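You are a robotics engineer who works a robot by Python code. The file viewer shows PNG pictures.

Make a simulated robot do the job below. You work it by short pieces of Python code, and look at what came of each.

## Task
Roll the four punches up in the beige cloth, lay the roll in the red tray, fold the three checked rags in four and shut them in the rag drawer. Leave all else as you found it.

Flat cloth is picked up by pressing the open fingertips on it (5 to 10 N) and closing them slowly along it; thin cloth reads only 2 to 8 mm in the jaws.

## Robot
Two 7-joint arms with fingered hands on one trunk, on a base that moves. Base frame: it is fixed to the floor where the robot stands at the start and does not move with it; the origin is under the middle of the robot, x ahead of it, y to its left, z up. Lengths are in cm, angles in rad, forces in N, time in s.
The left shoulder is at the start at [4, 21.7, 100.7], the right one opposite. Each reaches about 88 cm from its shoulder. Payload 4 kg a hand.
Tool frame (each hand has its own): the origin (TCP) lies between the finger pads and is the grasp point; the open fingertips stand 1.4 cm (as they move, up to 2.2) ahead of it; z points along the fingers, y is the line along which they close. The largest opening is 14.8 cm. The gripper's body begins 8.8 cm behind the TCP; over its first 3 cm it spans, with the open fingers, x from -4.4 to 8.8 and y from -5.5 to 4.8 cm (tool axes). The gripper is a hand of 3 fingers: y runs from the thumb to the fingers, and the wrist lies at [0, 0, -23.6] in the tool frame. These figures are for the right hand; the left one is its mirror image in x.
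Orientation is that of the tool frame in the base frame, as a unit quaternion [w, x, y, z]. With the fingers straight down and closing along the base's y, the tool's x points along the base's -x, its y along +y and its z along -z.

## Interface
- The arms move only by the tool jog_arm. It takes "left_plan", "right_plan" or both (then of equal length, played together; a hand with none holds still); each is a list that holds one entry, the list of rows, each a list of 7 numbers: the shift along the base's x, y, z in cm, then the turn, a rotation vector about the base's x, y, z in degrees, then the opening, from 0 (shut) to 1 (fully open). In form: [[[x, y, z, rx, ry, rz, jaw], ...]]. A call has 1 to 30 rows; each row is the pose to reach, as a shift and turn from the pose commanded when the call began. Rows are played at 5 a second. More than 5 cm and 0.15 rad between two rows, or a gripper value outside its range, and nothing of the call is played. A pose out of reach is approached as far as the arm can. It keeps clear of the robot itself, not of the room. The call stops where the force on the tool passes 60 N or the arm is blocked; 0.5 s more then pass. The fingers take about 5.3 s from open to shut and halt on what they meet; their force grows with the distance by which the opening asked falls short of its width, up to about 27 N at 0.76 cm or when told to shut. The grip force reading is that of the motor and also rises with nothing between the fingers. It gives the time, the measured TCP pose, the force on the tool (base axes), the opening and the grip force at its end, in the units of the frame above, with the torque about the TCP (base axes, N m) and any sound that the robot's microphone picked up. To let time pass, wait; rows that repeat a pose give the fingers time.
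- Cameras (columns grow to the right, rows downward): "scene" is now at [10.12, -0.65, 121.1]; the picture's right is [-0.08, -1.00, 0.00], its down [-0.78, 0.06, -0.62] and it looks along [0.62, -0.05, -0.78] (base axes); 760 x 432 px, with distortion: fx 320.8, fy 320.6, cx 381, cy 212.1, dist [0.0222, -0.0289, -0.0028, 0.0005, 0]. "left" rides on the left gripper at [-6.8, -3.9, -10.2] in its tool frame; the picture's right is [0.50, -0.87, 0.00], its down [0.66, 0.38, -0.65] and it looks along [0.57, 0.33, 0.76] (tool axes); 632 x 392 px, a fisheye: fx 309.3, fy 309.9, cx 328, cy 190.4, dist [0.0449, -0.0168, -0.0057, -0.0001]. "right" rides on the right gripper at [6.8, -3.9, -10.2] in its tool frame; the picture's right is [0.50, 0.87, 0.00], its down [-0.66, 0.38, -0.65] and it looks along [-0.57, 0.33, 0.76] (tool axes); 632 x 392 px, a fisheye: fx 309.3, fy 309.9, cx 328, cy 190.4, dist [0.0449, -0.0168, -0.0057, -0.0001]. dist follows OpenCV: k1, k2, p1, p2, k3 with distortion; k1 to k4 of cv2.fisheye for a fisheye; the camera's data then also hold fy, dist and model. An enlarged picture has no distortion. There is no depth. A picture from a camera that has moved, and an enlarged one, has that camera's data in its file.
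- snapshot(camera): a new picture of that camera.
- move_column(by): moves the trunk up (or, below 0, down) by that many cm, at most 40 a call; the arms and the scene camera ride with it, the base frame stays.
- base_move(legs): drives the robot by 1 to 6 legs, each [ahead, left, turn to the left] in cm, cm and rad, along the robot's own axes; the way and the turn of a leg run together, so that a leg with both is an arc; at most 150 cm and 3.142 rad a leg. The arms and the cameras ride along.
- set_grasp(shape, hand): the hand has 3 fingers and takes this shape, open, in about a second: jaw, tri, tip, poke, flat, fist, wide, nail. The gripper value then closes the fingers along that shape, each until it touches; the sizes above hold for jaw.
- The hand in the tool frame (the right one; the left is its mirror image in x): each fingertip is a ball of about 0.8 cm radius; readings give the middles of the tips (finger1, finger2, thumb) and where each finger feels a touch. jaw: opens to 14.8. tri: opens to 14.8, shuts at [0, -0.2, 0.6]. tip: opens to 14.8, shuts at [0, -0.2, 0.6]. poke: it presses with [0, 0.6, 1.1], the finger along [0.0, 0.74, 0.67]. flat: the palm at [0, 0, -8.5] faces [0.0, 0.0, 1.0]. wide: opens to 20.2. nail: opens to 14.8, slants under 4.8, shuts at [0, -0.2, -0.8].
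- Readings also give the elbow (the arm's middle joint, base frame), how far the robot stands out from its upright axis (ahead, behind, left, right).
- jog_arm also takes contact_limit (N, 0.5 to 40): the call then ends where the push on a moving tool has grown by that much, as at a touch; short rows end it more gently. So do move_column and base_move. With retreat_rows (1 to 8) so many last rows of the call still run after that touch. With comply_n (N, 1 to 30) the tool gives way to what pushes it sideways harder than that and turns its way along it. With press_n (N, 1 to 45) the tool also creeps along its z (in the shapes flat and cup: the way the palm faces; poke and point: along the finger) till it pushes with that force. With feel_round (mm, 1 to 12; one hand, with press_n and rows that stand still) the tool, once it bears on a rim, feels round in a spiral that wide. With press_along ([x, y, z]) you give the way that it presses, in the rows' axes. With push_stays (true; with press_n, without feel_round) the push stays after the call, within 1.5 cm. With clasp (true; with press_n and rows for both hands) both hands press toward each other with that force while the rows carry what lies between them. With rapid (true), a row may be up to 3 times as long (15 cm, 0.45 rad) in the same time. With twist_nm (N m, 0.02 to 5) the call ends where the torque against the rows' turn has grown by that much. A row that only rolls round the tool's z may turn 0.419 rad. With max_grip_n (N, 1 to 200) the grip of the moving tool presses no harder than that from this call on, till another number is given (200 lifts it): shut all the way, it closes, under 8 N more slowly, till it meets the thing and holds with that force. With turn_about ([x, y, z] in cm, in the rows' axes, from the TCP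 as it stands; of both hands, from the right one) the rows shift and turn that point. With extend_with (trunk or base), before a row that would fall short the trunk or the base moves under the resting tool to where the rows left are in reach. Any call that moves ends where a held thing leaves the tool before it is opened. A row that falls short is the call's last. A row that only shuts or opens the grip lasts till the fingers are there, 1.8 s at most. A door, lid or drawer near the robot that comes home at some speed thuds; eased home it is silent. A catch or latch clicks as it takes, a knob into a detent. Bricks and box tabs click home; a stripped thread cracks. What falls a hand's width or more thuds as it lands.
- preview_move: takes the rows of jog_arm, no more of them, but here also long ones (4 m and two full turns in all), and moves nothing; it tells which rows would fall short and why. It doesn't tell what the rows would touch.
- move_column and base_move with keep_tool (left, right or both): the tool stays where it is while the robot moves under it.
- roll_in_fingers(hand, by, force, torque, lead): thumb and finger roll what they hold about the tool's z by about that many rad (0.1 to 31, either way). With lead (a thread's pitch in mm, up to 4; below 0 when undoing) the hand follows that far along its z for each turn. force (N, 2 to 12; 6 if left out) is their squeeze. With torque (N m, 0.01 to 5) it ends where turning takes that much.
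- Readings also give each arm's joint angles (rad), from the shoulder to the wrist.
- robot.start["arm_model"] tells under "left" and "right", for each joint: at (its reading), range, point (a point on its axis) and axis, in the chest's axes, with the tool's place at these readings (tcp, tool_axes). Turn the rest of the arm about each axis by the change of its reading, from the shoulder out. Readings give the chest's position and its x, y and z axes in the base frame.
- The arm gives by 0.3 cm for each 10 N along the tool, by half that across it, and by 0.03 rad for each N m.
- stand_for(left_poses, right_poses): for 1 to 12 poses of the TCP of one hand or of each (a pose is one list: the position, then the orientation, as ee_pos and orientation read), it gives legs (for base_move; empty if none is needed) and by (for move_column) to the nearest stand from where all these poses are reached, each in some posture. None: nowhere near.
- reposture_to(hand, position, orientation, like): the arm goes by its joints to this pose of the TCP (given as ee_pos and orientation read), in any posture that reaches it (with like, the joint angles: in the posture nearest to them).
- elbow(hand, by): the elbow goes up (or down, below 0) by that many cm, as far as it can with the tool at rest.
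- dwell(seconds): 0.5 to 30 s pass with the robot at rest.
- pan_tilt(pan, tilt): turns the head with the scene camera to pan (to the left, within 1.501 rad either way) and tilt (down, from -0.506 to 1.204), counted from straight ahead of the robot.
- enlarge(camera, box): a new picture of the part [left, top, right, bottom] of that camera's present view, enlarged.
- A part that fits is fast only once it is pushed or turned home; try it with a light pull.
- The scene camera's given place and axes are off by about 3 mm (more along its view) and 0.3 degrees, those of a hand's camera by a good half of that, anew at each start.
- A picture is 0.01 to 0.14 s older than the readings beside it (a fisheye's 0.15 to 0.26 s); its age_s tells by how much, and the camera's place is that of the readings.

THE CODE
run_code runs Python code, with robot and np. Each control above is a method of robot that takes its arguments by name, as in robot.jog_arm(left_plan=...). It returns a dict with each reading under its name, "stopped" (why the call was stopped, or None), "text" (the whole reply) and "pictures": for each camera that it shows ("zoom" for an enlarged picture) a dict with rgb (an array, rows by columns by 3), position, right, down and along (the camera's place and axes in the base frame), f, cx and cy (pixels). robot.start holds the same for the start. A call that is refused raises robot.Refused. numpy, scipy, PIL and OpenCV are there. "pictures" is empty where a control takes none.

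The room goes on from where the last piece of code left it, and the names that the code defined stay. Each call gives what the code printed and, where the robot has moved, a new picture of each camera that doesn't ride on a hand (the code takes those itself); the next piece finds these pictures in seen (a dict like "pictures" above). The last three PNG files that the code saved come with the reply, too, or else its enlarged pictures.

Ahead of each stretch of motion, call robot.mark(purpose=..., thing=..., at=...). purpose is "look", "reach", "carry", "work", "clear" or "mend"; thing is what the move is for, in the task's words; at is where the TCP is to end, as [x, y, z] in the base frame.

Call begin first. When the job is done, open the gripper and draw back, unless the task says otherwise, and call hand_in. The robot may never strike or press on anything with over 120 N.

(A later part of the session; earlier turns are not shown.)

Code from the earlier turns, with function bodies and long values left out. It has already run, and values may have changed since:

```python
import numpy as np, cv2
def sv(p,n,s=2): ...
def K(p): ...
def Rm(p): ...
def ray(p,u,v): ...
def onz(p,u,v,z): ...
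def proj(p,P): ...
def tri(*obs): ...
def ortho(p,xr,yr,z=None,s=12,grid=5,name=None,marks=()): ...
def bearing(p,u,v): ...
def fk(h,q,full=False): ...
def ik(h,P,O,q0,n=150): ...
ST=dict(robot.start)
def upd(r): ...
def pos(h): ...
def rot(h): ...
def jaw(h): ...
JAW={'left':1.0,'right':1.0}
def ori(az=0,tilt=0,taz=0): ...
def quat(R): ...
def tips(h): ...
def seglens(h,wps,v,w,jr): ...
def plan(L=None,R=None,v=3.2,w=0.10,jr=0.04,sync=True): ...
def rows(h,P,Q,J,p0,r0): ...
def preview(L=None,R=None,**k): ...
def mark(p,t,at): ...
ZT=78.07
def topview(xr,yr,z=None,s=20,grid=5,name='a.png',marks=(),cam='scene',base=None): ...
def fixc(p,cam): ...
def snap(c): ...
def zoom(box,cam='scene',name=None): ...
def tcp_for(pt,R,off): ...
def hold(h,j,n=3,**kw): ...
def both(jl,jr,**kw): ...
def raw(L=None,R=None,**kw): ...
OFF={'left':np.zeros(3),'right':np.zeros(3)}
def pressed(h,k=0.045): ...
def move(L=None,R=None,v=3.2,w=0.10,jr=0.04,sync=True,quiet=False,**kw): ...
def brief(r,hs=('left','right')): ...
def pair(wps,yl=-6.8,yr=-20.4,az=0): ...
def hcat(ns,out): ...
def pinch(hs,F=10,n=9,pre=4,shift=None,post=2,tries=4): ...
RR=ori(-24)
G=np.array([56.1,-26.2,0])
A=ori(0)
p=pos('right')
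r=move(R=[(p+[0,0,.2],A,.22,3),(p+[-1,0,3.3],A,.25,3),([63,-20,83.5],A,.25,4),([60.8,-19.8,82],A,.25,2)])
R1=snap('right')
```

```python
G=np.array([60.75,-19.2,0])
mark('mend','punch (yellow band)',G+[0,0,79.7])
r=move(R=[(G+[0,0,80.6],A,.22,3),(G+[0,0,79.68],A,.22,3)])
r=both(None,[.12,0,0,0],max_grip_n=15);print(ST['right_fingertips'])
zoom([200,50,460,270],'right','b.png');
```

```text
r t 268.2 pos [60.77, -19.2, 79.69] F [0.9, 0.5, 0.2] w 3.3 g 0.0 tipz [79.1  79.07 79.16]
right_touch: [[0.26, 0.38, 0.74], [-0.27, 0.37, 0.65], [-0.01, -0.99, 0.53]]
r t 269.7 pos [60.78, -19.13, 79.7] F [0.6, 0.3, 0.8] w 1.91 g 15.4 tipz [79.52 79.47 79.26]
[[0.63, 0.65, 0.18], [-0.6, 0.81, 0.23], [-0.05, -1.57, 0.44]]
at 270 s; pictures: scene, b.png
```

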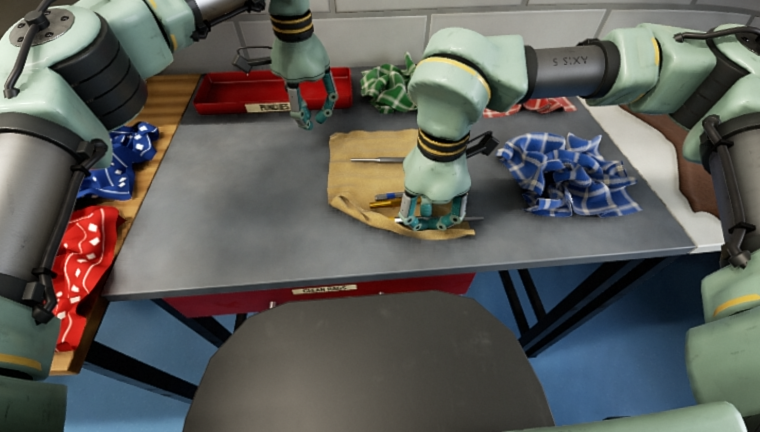

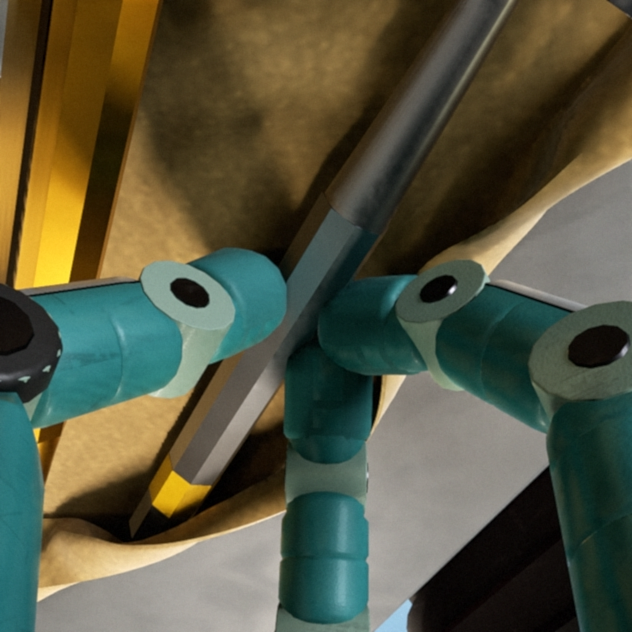

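```python
p=pos('right');Rp=ori(-1,-20,-1)
P=tcp_for([77.0,-14.4,79.6],Rp,[0.5,-0.35,0.7]);print(P)
mark('mend','punch (yellow band)',P)
r=move(R=[(p+[0.3,-1,.45],A,0,3),(p+[0.8,-4,1.2],A,0,3),(p+[2.5,-4,3.8],A,0,3),([73,-15.5,83.3],ori(-1,-14),0,6),(P+[0,0,.9],Rp,0,4),(P,Rp,0,3)])
R1=snap('right');sv(R1,'b.png',1.5);zoom([300,110,500,240],'scene','c.png');
```

```text
[ 76.91926151 -13.89851454  80.37749188]
right_touch: [[0.32, 0.47, 0.71], [-0.28, 0.43, 0.7], [0.05, -0.99, 0.61]]
r t 275.3 pos [76.96, -13.93, 80.34] F [1.6, 1.9, -2.5] w 1.89 g 15.1 tipz [80.39 80.4  79.39]
at 275 s; pictures: scene, b.png, c.png
```

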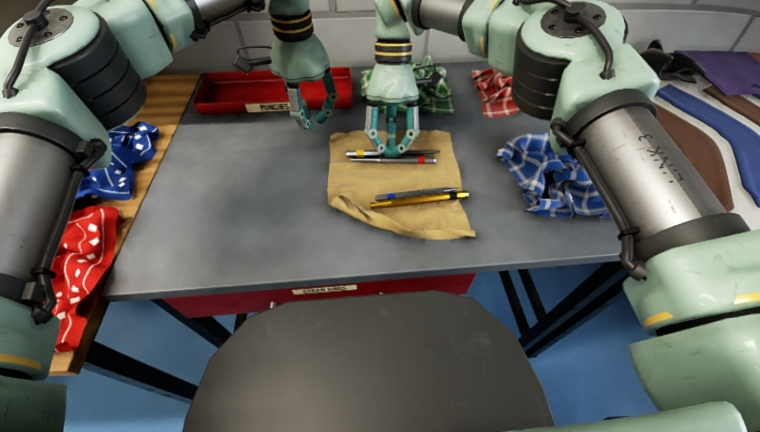

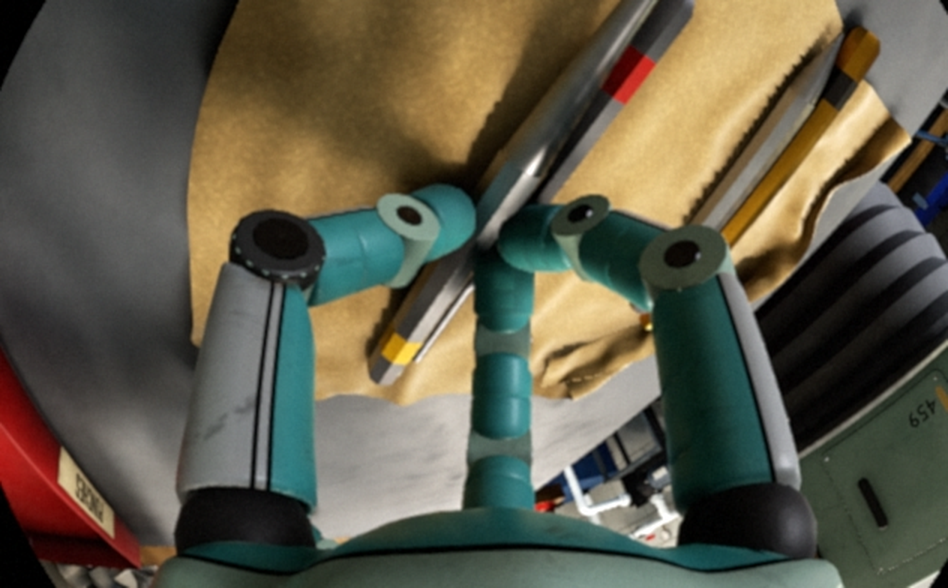

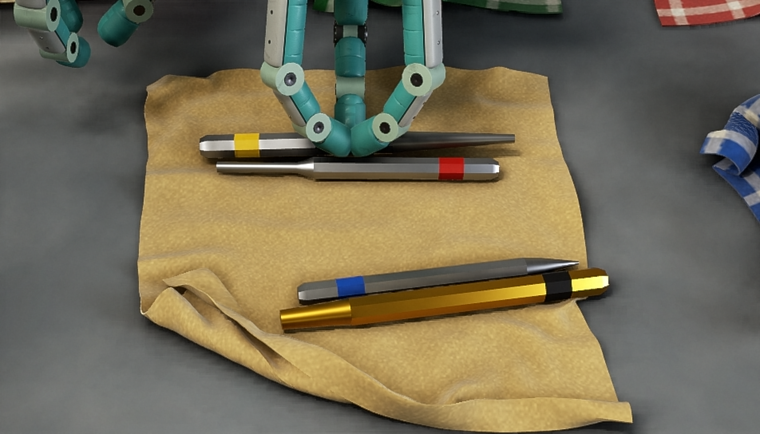

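```python
p=pos('right');JAW['right']=0.11;A=ori(7.5)
mark('mend','punches (blue band, brass)',[65.4,-18.5,79.7])
r=move(R=[(p+[0,0,.05],Rp,.19,3),(p+[0,0,3],Rp,.25,3),([68,-18,83.3],ori(5,-4),.4,4),([65.35,-18.5,81.8],A,.43,3)])
R1=snap('right');ortho(R1,(56,82),(-32,-6),z=ZT+.8,s=30,grid=1,name='a.png',marks=tips('right'));topview((50,90),(-32,2),z=ZT+.7,s=24,grid=1,name='c.png');
```

```text
r t 279.3 pos [65.37, -18.53, 81.74] F [0.3, 0.5, 0.4] w 6.45 g 0.1 tipz [81.16 81.16 81.17]
at 279 s; pictures: scene, a.png, c.png
```

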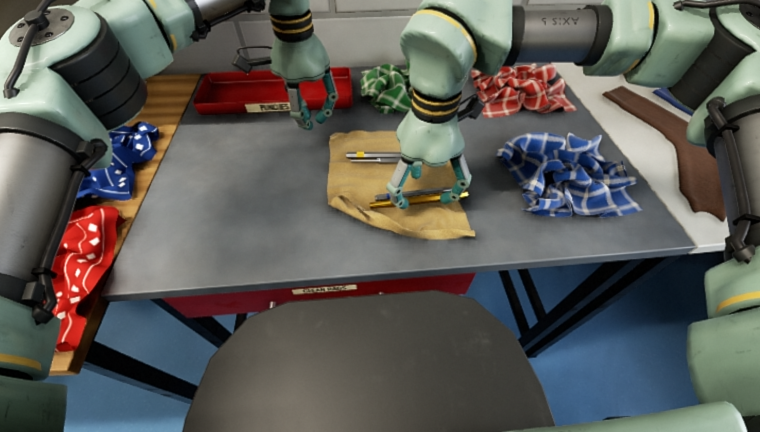

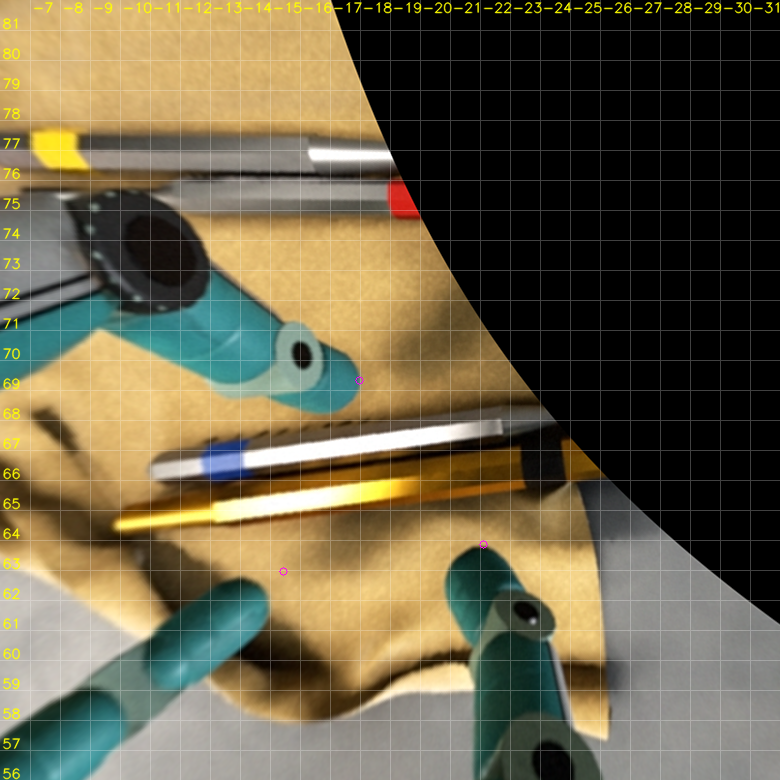

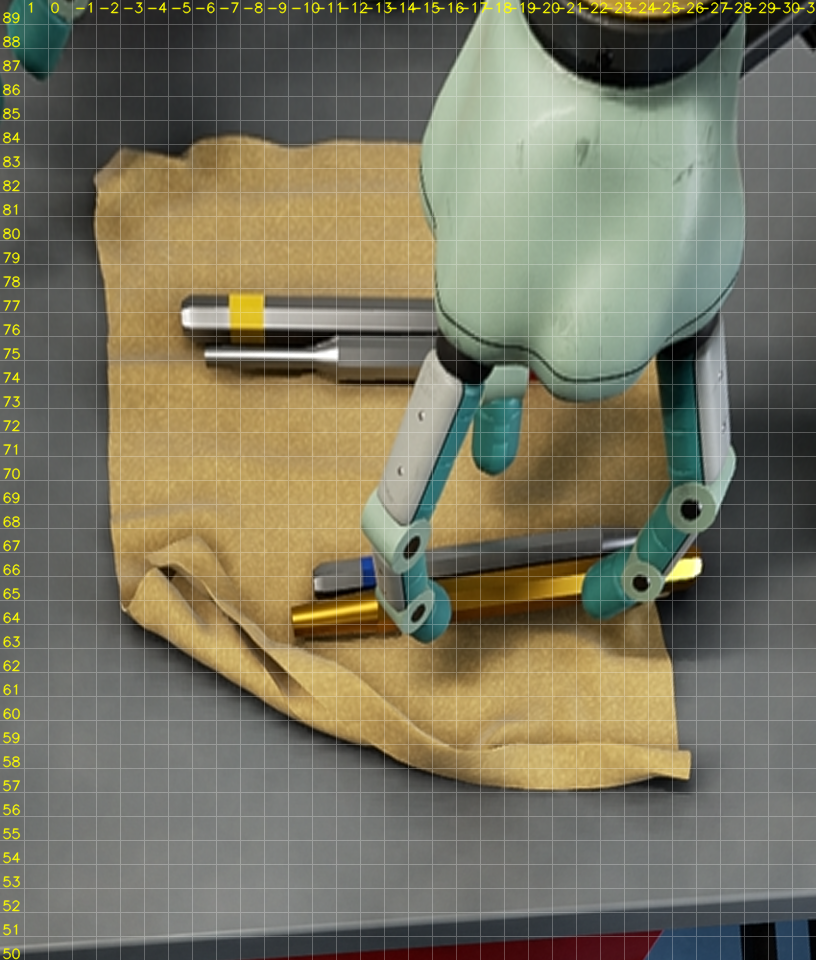

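```python
r=move(R=[([65.5,-18.5,79.68],A,.43,4)],quiet=True)
r=both(None,[.3,0,0,0],max_grip_n=9);print(ST['right_fingertips'])
zoom([180,30,480,290],'right','b.png');zoom([340,150,500,250],'scene','c.png');
```

```text
right_touch: [[1.13, 0.22, 1.24], [-0.55, 0.2, 1.21], [0.01, -2.32, 0.91]]
r t 287.1 pos [65.57, -18.43, 79.98] F [1.8, 0.0, 5.1] w 2.84 g 4.9 tipz [79.72 79.63 79.51]
[[1.13, 0.69, 0.25], [-0.54, 0.72, 0.34], [-0.06, -2.72, 0.49]]
at 288 s; pictures: scene, b.png, c.png
```

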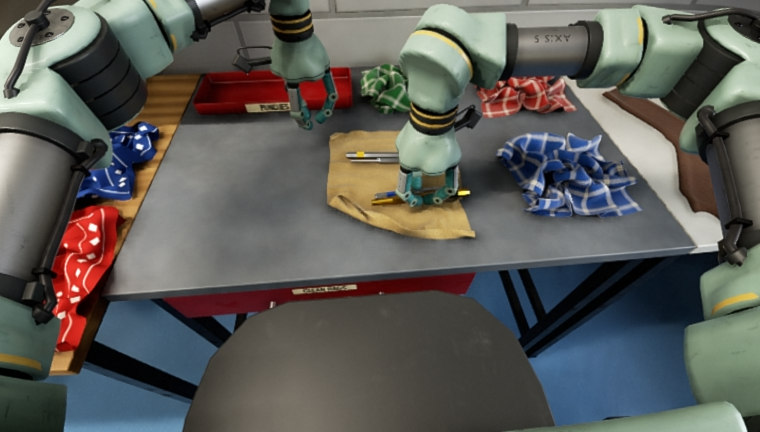

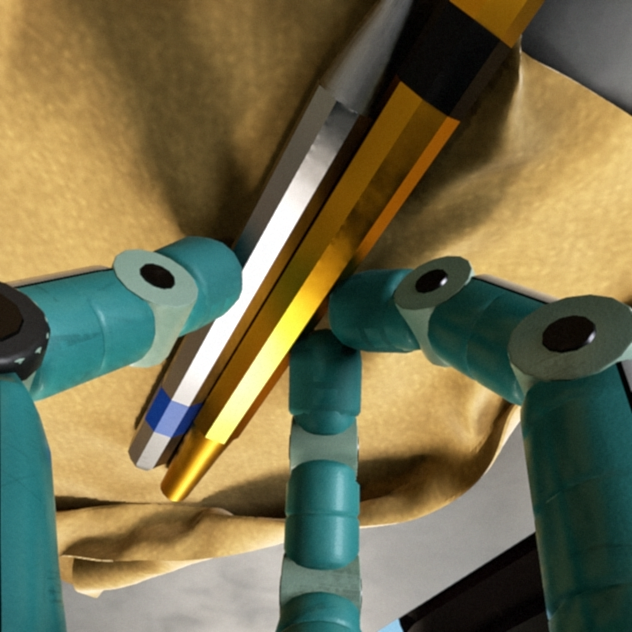

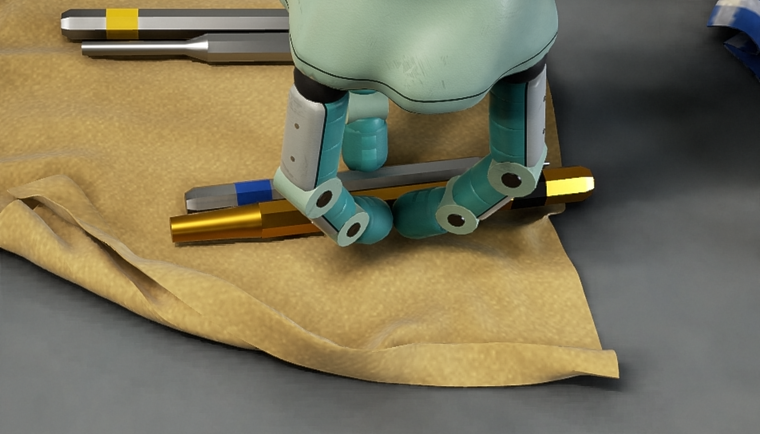

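```python
mark('mend','punches (blue band, brass)',[70,-14.3,79.9])
OFF['right']=np.array([-.05,0,-.3])
r=move(R=[([67.5,-16.6,79.8],ori(4),0,5)]);print(ST['right_fingertips'])
topview((50,90),(-32,2),z=ZT+.7,s=24,grid=1,name='c.png');
```

```text
right_touch: [[1.14, 0.2, 1.25], [-0.53, 0.19, 1.22], [0.03, -2.31, 0.93]]
r t 289.1 pos [67.52, -16.65, 80.01] F [2.0, -0.4, 4.8] w 2.84 g 4.9 tipz [79.76 79.66 79.51]
[[1.13, 0.69, 0.25], [-0.5, 0.69, 0.36], [-0.06, -2.72, 0.49]]
at 289 s; pictures: scene, c.png
```

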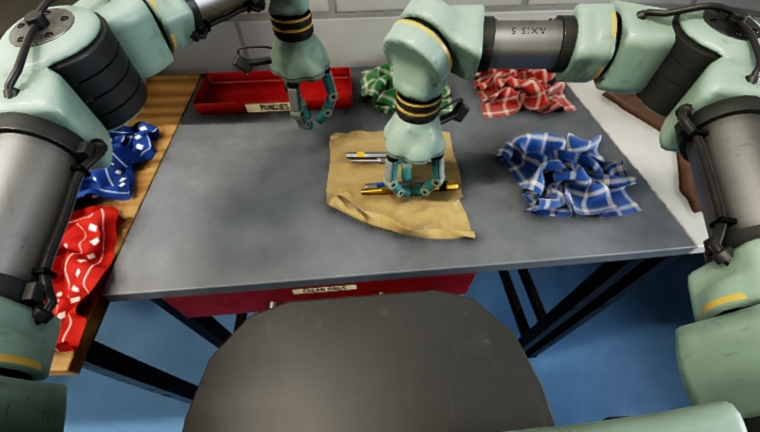

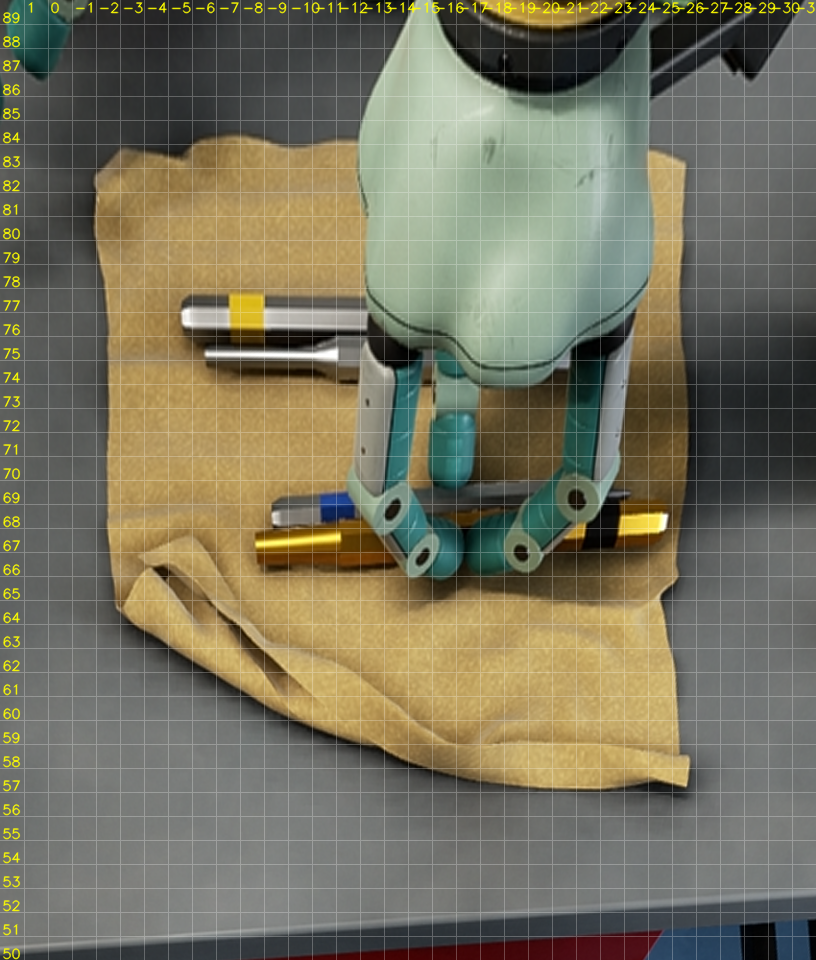

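```python
OFF['right']=np.array([-.05,0,-.21])
r=move(R=[([70.4,-14.3,79.8],ori(-1),0,6)])
JAW['right']=0.18;OFF['right']=np.array([0,0,-.2])
r=move(R=[([70.4,-14.3,80.2],ori(-1),.33,3),([70,-16,83.5],ori(-1),.33,3),([64,-23,85],ori(-10),.2,4)])
R1=snap('right');sv(R1,'b.png',1.5);topview((50,90),(-32,2),z=ZT+.5,s=24,grid=1,name='c.png');zoom([315,180,435,250],'scene','a.png');
```

```text
right_touch: [[1.08, 0.16, 1.18], [-0.47, 0.22, 1.26], [-0.01, -2.31, 0.86]]
r t 293.0 pos [70.44, -14.3, 80.01] F [0.9, -0.1, 5.4] w 2.84 g 5.4 tipz [79.76 79.67 79.52]
r t 295.6 pos [63.97, -23.02, 85.03] F [0.8, 0.9, 0.4] w 2.86 g 0.1 tipz [84.71 84.72 84.63]
at 296 s; pictures: scene, b.png, c.png, a.png
```

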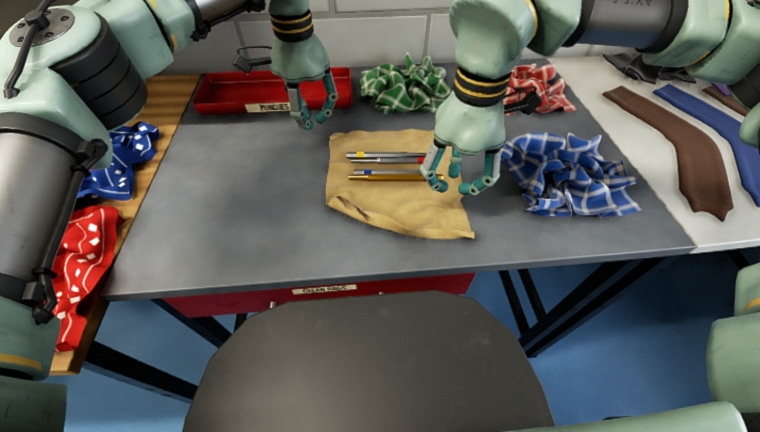

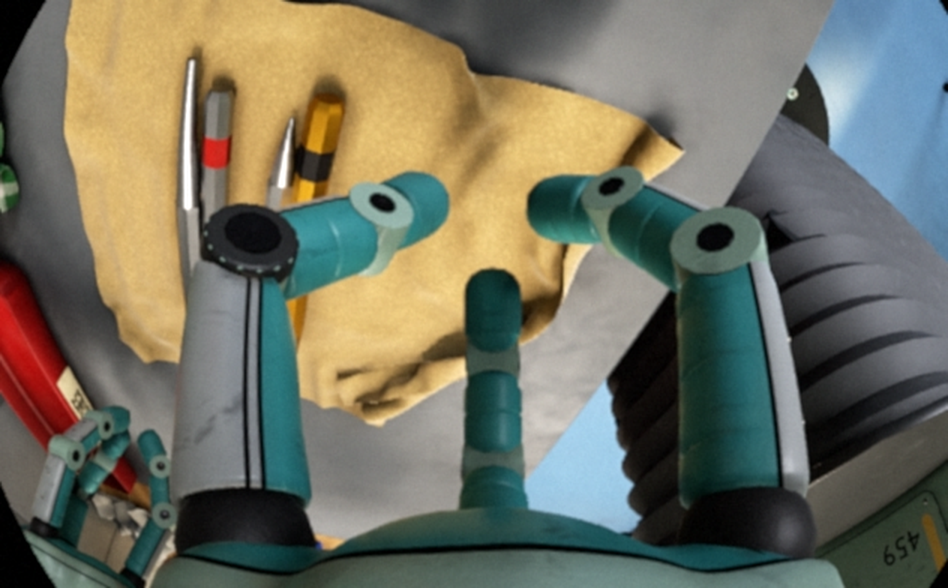

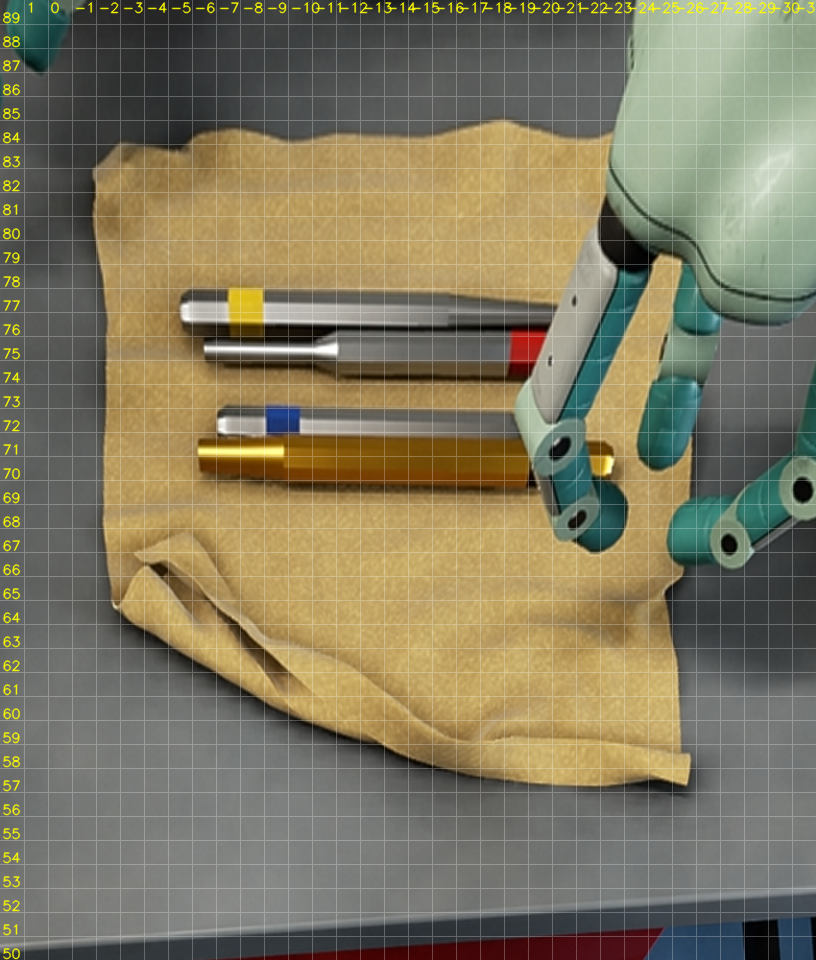

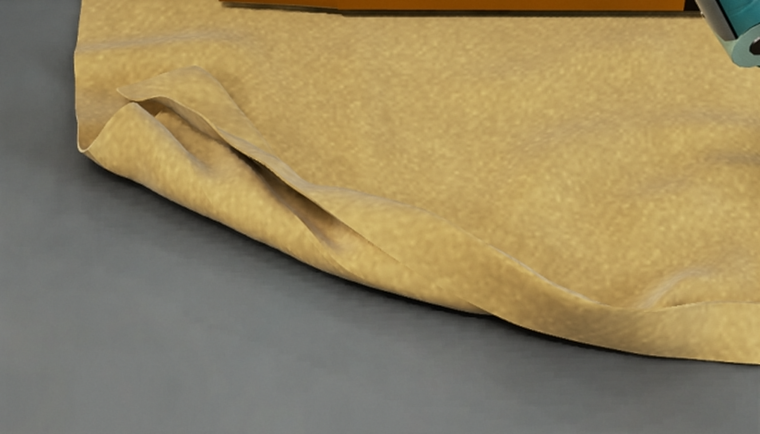

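```python
AL=ori(20);AR=ori(-10)
mark('mend','beige cloth (near edge)',[55.5,-4,79.6])
r=move(L=[([70,-3.5,84],ori(28),0,5),([66.3,-5.3,81.5],AL,0,3),([66.3,-5.3,79.9],AL,0,4)],R=[([60,-22,83.5],AR,0.05,5),([58.4,-21.5,81.3],AR,0,3),([58.4,-21.5,79.8],AR,0,4)])
n=12
r=raw(L=[[0,0,0,0,0,0,0]]*2+[[-10.6*(i+1)/n,1.0*(i+1)/n,0,0,0,0,0] for i in range(n)],R=[[0,0,0,0,0,0,0]]*2+[[-3.3*(i+1)/n,0,0,0,0,0,0] for i in range(n)],press_n=3)
pressed('left');pressed('right')
r=move(L=[(pos('left')+[0,0,2],AL,0,2),([62,-4,85],ori(10),.15,4)],R=[(pos('right')+[0,0,2],AR,0,2),([62,-23,85],ori(-5),.15,4)])
topview((50,90),(-32,2),z=ZT+.3,s=24,grid=1,name='c.png');sv(snap('left'),'a.png',1.5)
```

```text
l t 298.5 pos [66.28, -5.31, 79.9] F [-0.2, 0.2, 0.3] w 0.0 g 27.2 tipz [79.38 79.44 79.34]
r t 298.5 pos [58.39, -21.48, 79.79] F [0.0, 0.6, 0.3] w 0.0 g 9.1 tipz [79.21 79.17 79.16]
l t 301.9 pos [55.71, -4.26, 79.52] F [1.1, 0.0, 2.7] w 0.0 g 27.3 tipz [79.   79.06 78.96]
r t 301.9 pos [55.15, -21.51, 79.61] F [2.3, 0.6, 2.5] w 0.0 g 8.8 tipz [79.03 78.99 78.98]
l t 303.7 pos [61.94, -4.03, 85.05] F [-0.4, 0.0, -0.9] w 2.22 g 0.0 tipz [84.49 84.42 84.42]
r t 303.7 pos [61.93, -22.99, 84.97] F [0.1, 0.3, -0.1] w 2.22 g 0.1 tipz [84.38 84.41 84.4 ]
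at 304 s; pictures: scene, c.png, a.png
```

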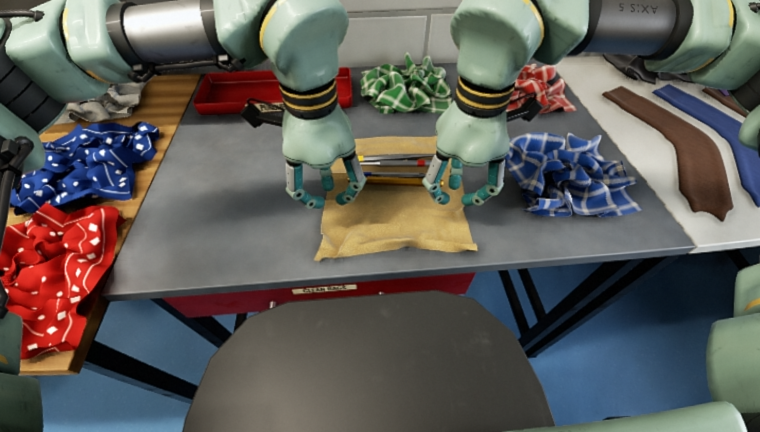

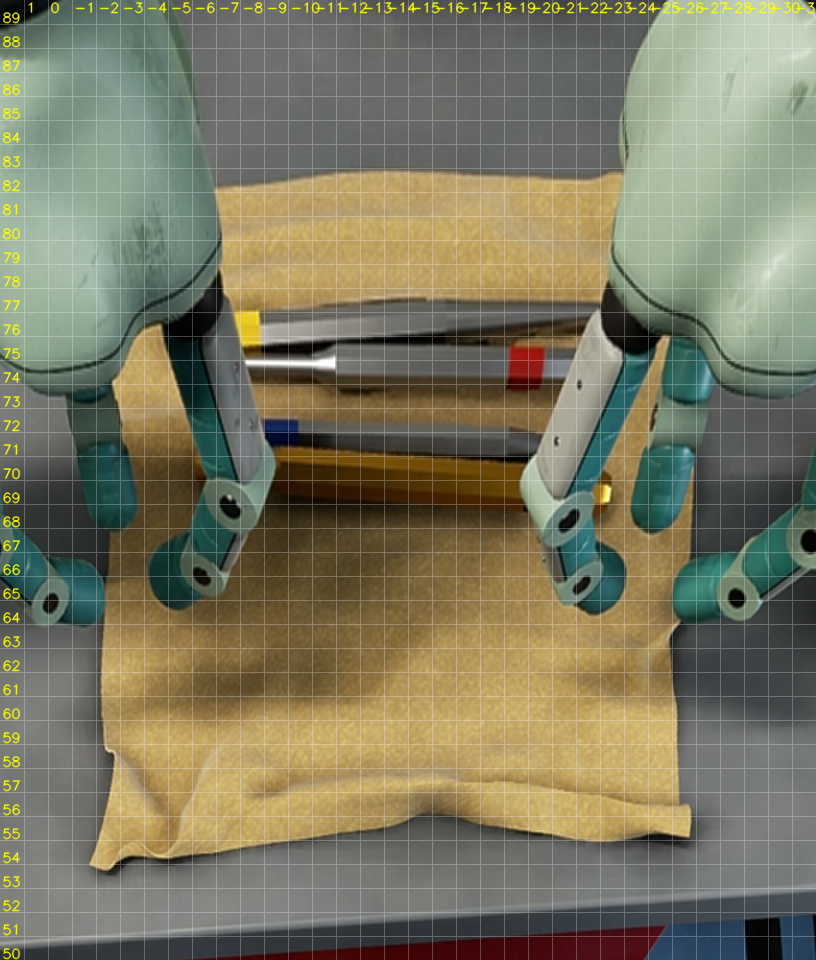

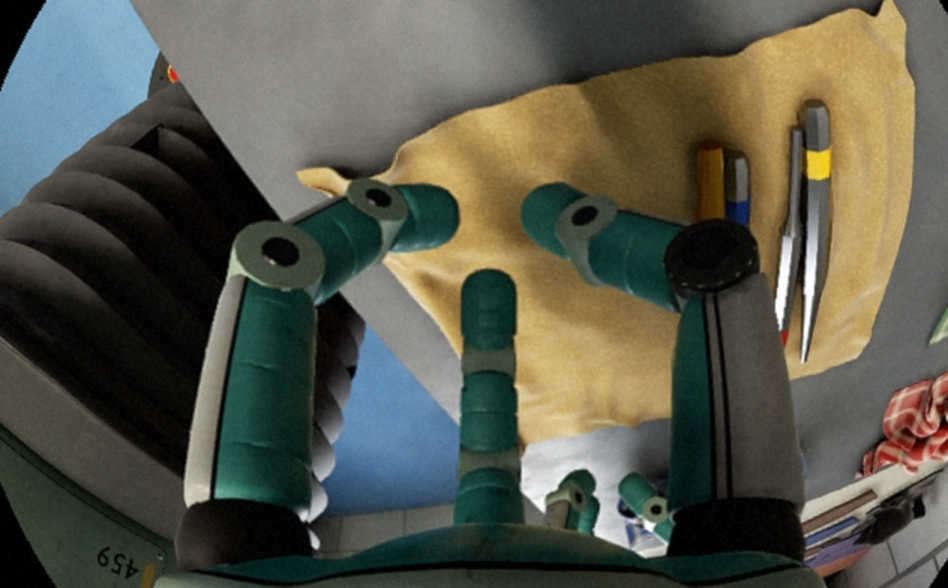

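```python
A=ori(0)
mark('reach','beige cloth (far edge)',[81.6,-7.7,79.6])
r=move(L=[([74,-6.5,85],ori(4),.24),([81.5,-7.7,81.8],A,.28)],R=[([74,-21.5,85],ori(-2),.24),([81.7,-21,81.8],A,.28)],v=2.8)
L1=snap('left');R1=snap('right')
ortho(L1,(66,88),(-18,2),z=ZT+.15,s=30,grid=1,name='t1.png',marks=tips('left'));ortho(R1,(66,88),(-30,-10),z=ZT+.15,s=30,grid=1,name='t2.png',marks=tips('right'));hcat(['t1.png','t2.png'],'a.png')
topview((50,90),(-32,2),z=ZT+.3,s=24,grid=1,name='c.png');
```

```text
l t 305.9 pos [81.5, -7.76, 81.81] F [-0.1, -0.1, -0.5] w 4.2 g 0.0 tipz [81.28 81.17 81.29]
r t 305.9 pos [81.73, -21.01, 81.8] F [1.5, 0.6, -0.3] w 4.14 g 0.1 tipz [81.12 81.18 81.23]
at 306 s; pictures: scene, t2.png, a.png, c.png
```

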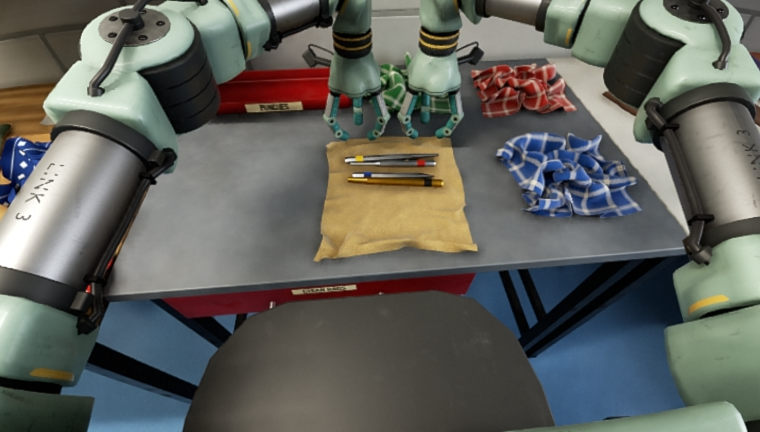

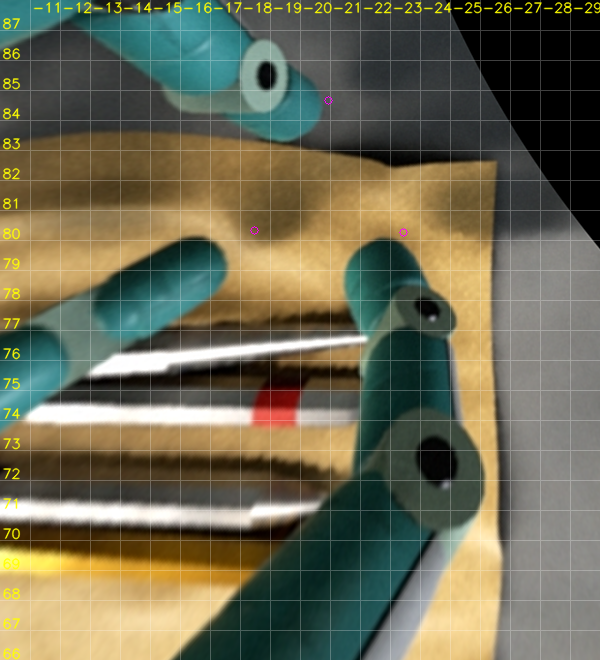

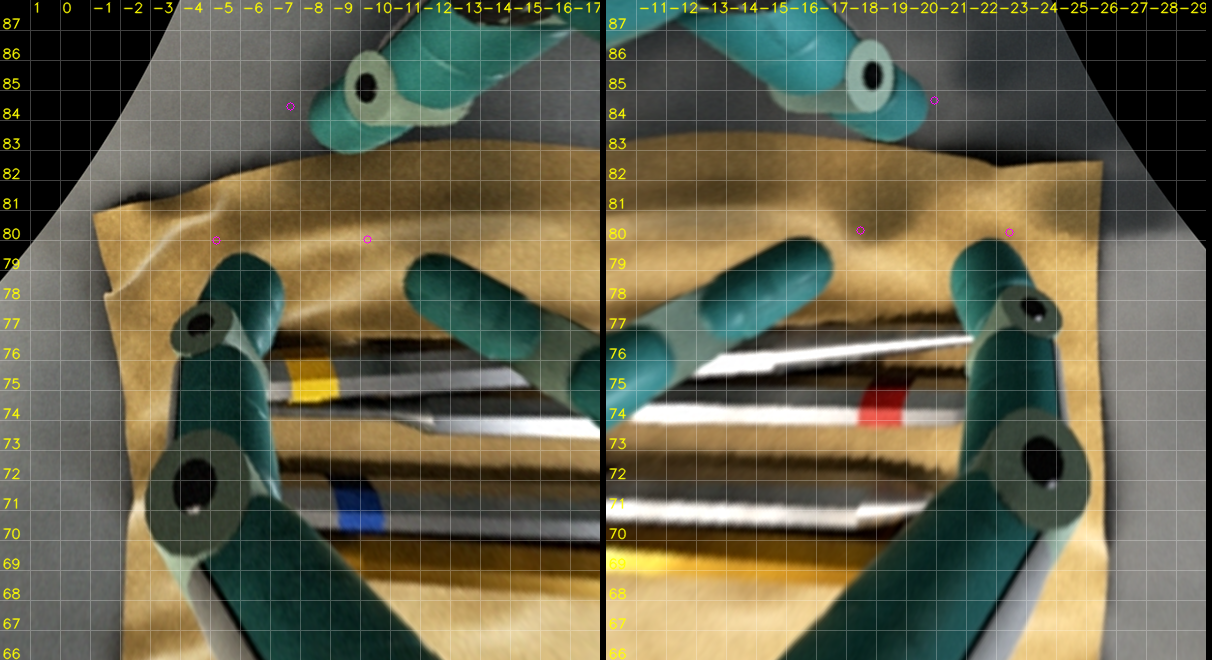

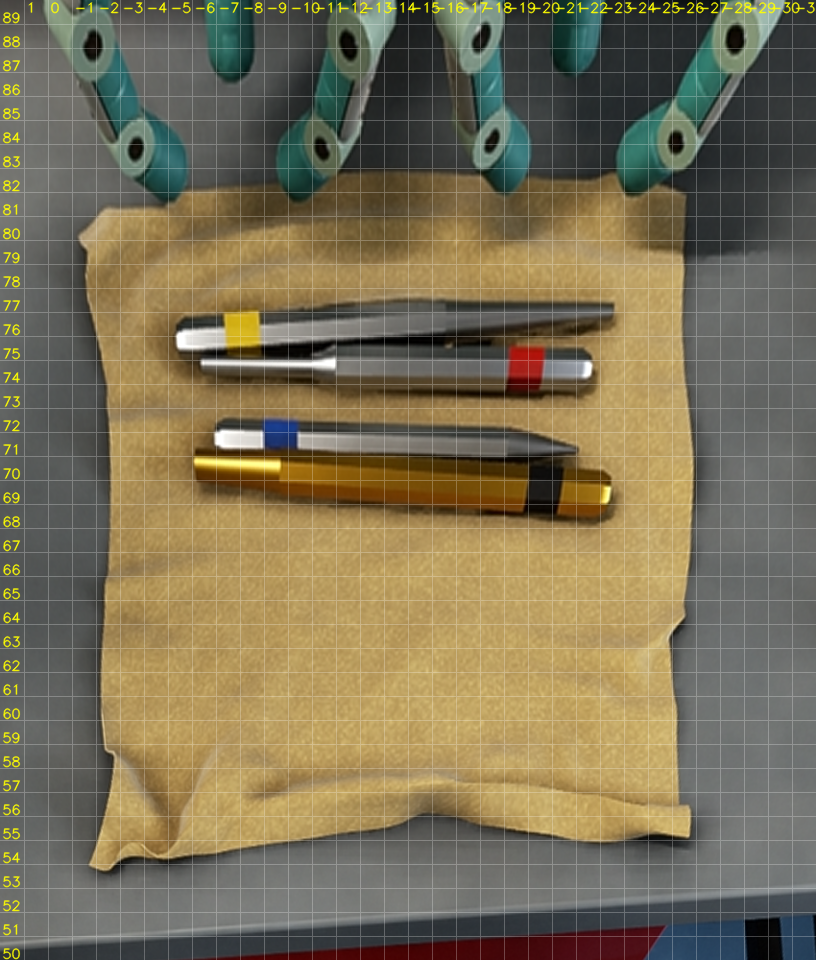

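```python
p=snap('scene'); sv(p,'s.png',1.5)
pl=snap('left'); sv(pl,'l.png',1.5)
pr=snap('right'); sv(pr,'r.png',1.5)
print(pos('left'),pos('right'),JAW,OFF)
```

```text
[81.5  -7.76 81.81] [ 81.73 -21.01  81.8 ] {'left': 0.28, 'right': 0.28} {'left': array([0., 0., 0.]), 'right': array([0., 0., 0.])}
at 306 s; pictures: s.png, l.png, r.png
```

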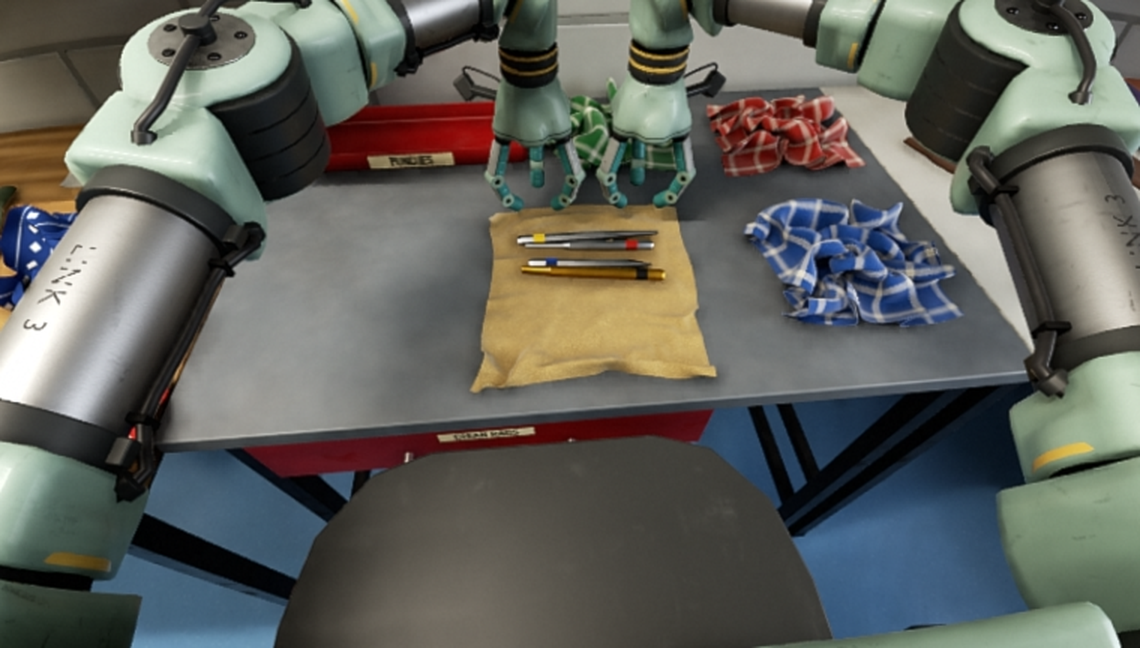

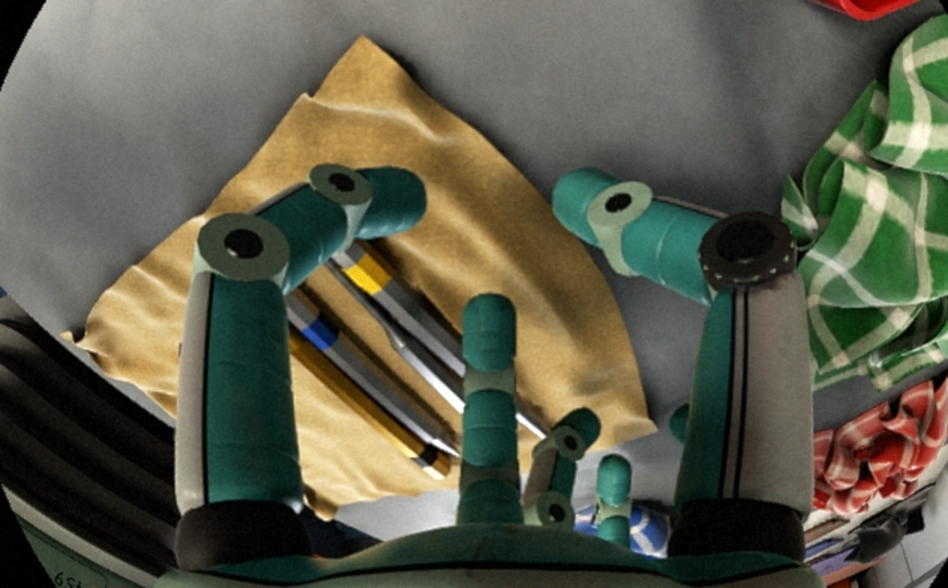

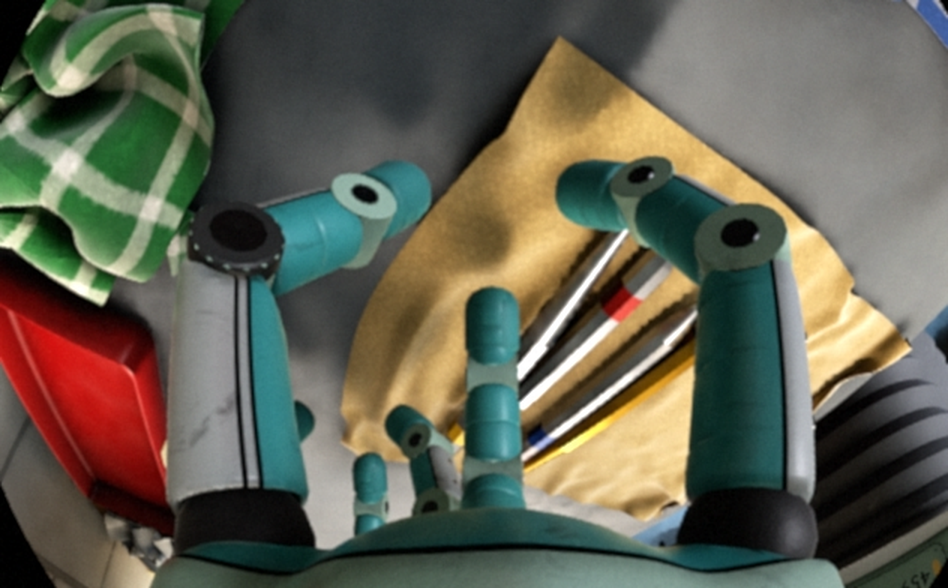

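```python
mark('reach','beige cloth',[81.6,-7.7,79.6])
move(L=[([81.6,-7.7,79.6],ori(0),0.28)],R=[([81.9,-21,79.6],ori(0),0.28)],v=1.2)
mark('work','beige cloth',[81.6,-7.7,79.3])
r=pinch(['left','right'])
pl=snap('left'); sv(pl,'l.png',1.5)
pr=snap('right'); sv(pr,'r.png',1.5)
z=zoom([290,90,510,280],name='z.png')
```

```text
l t 307.2 pos [81.68, -7.68, 79.6] F [-0.8, -0.1, 1.0] w 4.22 g 0.1 tipz [78.94 78.97 79.09]
r t 307.2 pos [81.87, -21.0, 79.56] F [0.4, 1.4, 1.1] w 4.16 g 0.1 tipz [78.88 78.94 79.  ]
left_touch: [-, -, [-0.09, -0.84, 1.22]]
l t 312.7 pos [81.74, -7.68, 79.2] F [0.1, -0.4, 9.3] w 1.5 g 27.2 tipz [78.93 79.07 78.93]
r t 312.7 pos [81.89, -20.96, 79.13] F [2.0, 1.2, 9.3] w 1.12 g 26.8 tipz [78.92 78.91 78.95]
left [[-0.68, 0.33, 0.26], [0.71, 0.45, 0.13], [0.01, -0.82, 0.28]]
right [[0.46, 0.34, 0.21], [-0.48, 0.31, 0.22], [-0.03, -0.6, 0.18]]
at 314 s; pictures: scene, l.png, r.png, z.png
```

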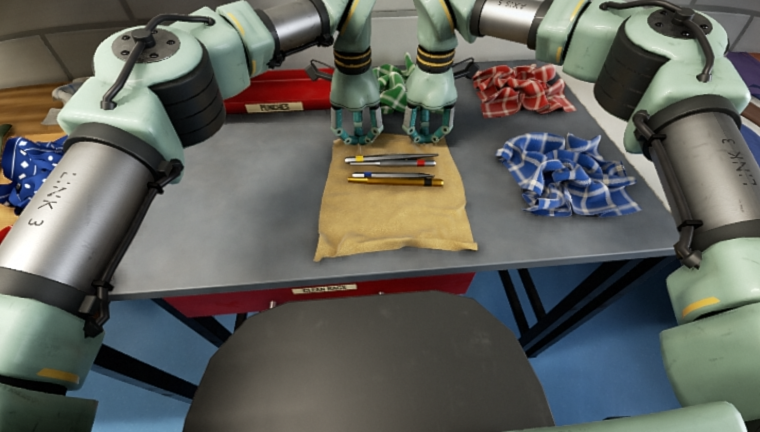

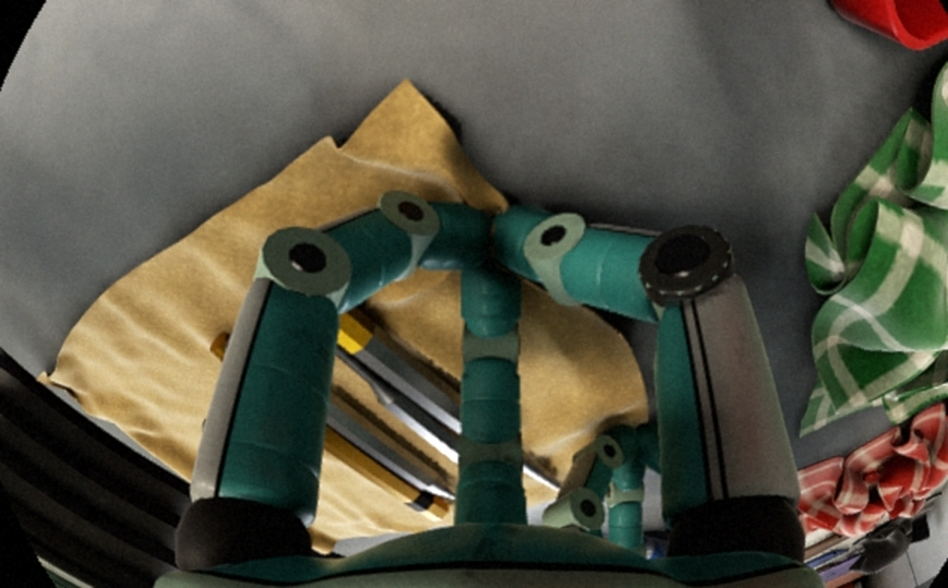

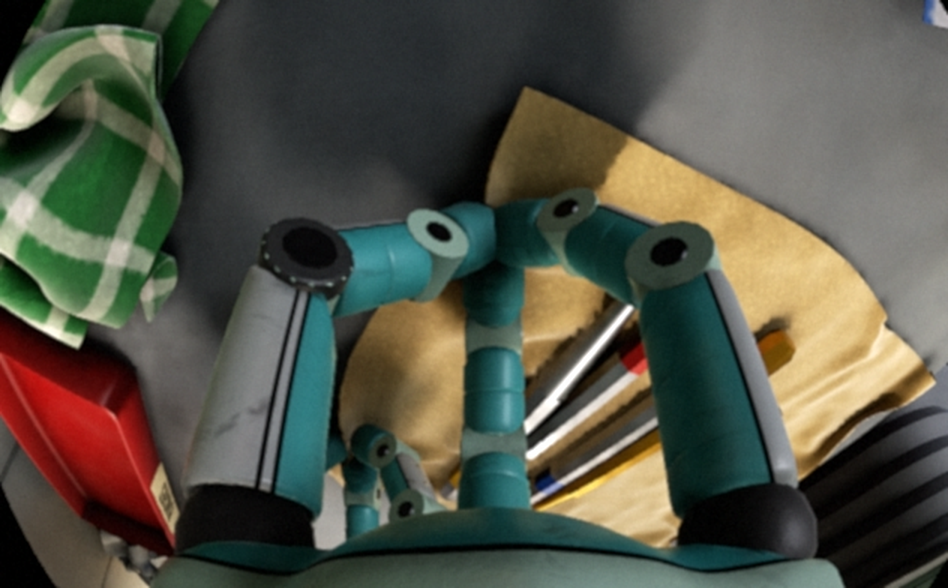

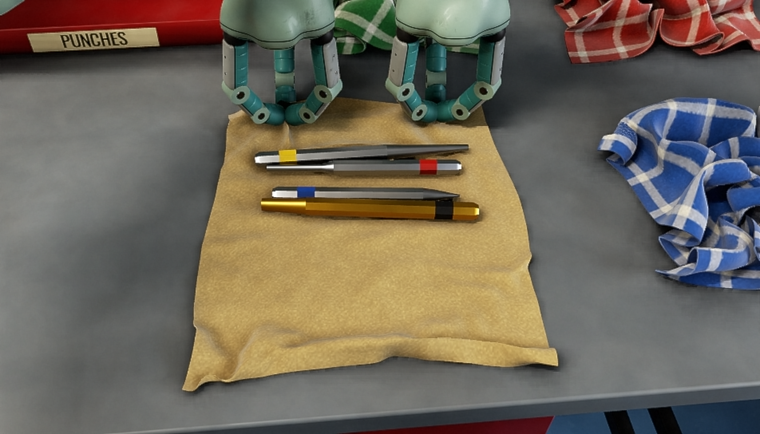

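```python
mark('work','beige cloth',[68.5,-7.7,81.4])
wp=[(80.6,82.3,0,0),(77.2,83.9,5,0),(73.2,83.5,12,0),(70.2,82.3,18,0),(68.5,81.4,22,0)]
r=move(**pair(wp,yl=-7.7,yr=-21.0),v=1.0)
pl=snap('left'); sv(pl,'l.png',1.5)
pr=snap('right'); sv(pr,'r.png',1.5)
z=zoom([290,110,510,280],name='z.png')
```

```text
STOPPED: stopped in row 4 (right hand): the held thing left the tool; the commanded pose is now the measured one
l t 314.9 pos [80.63, -7.7, 81.94] F [-0.1, 0.0, -0.9] w 1.5 g 27.0 tipz [81.68 81.82 81.65]
r t 314.9 pos [80.76, -21.07, 81.94] F [0.4, 0.2, 0.0] w 0.18 g 0.1 tipz [81.36 81.36 81.32]
at 316 s; pictures: scene, l.png, r.png, z.png
```

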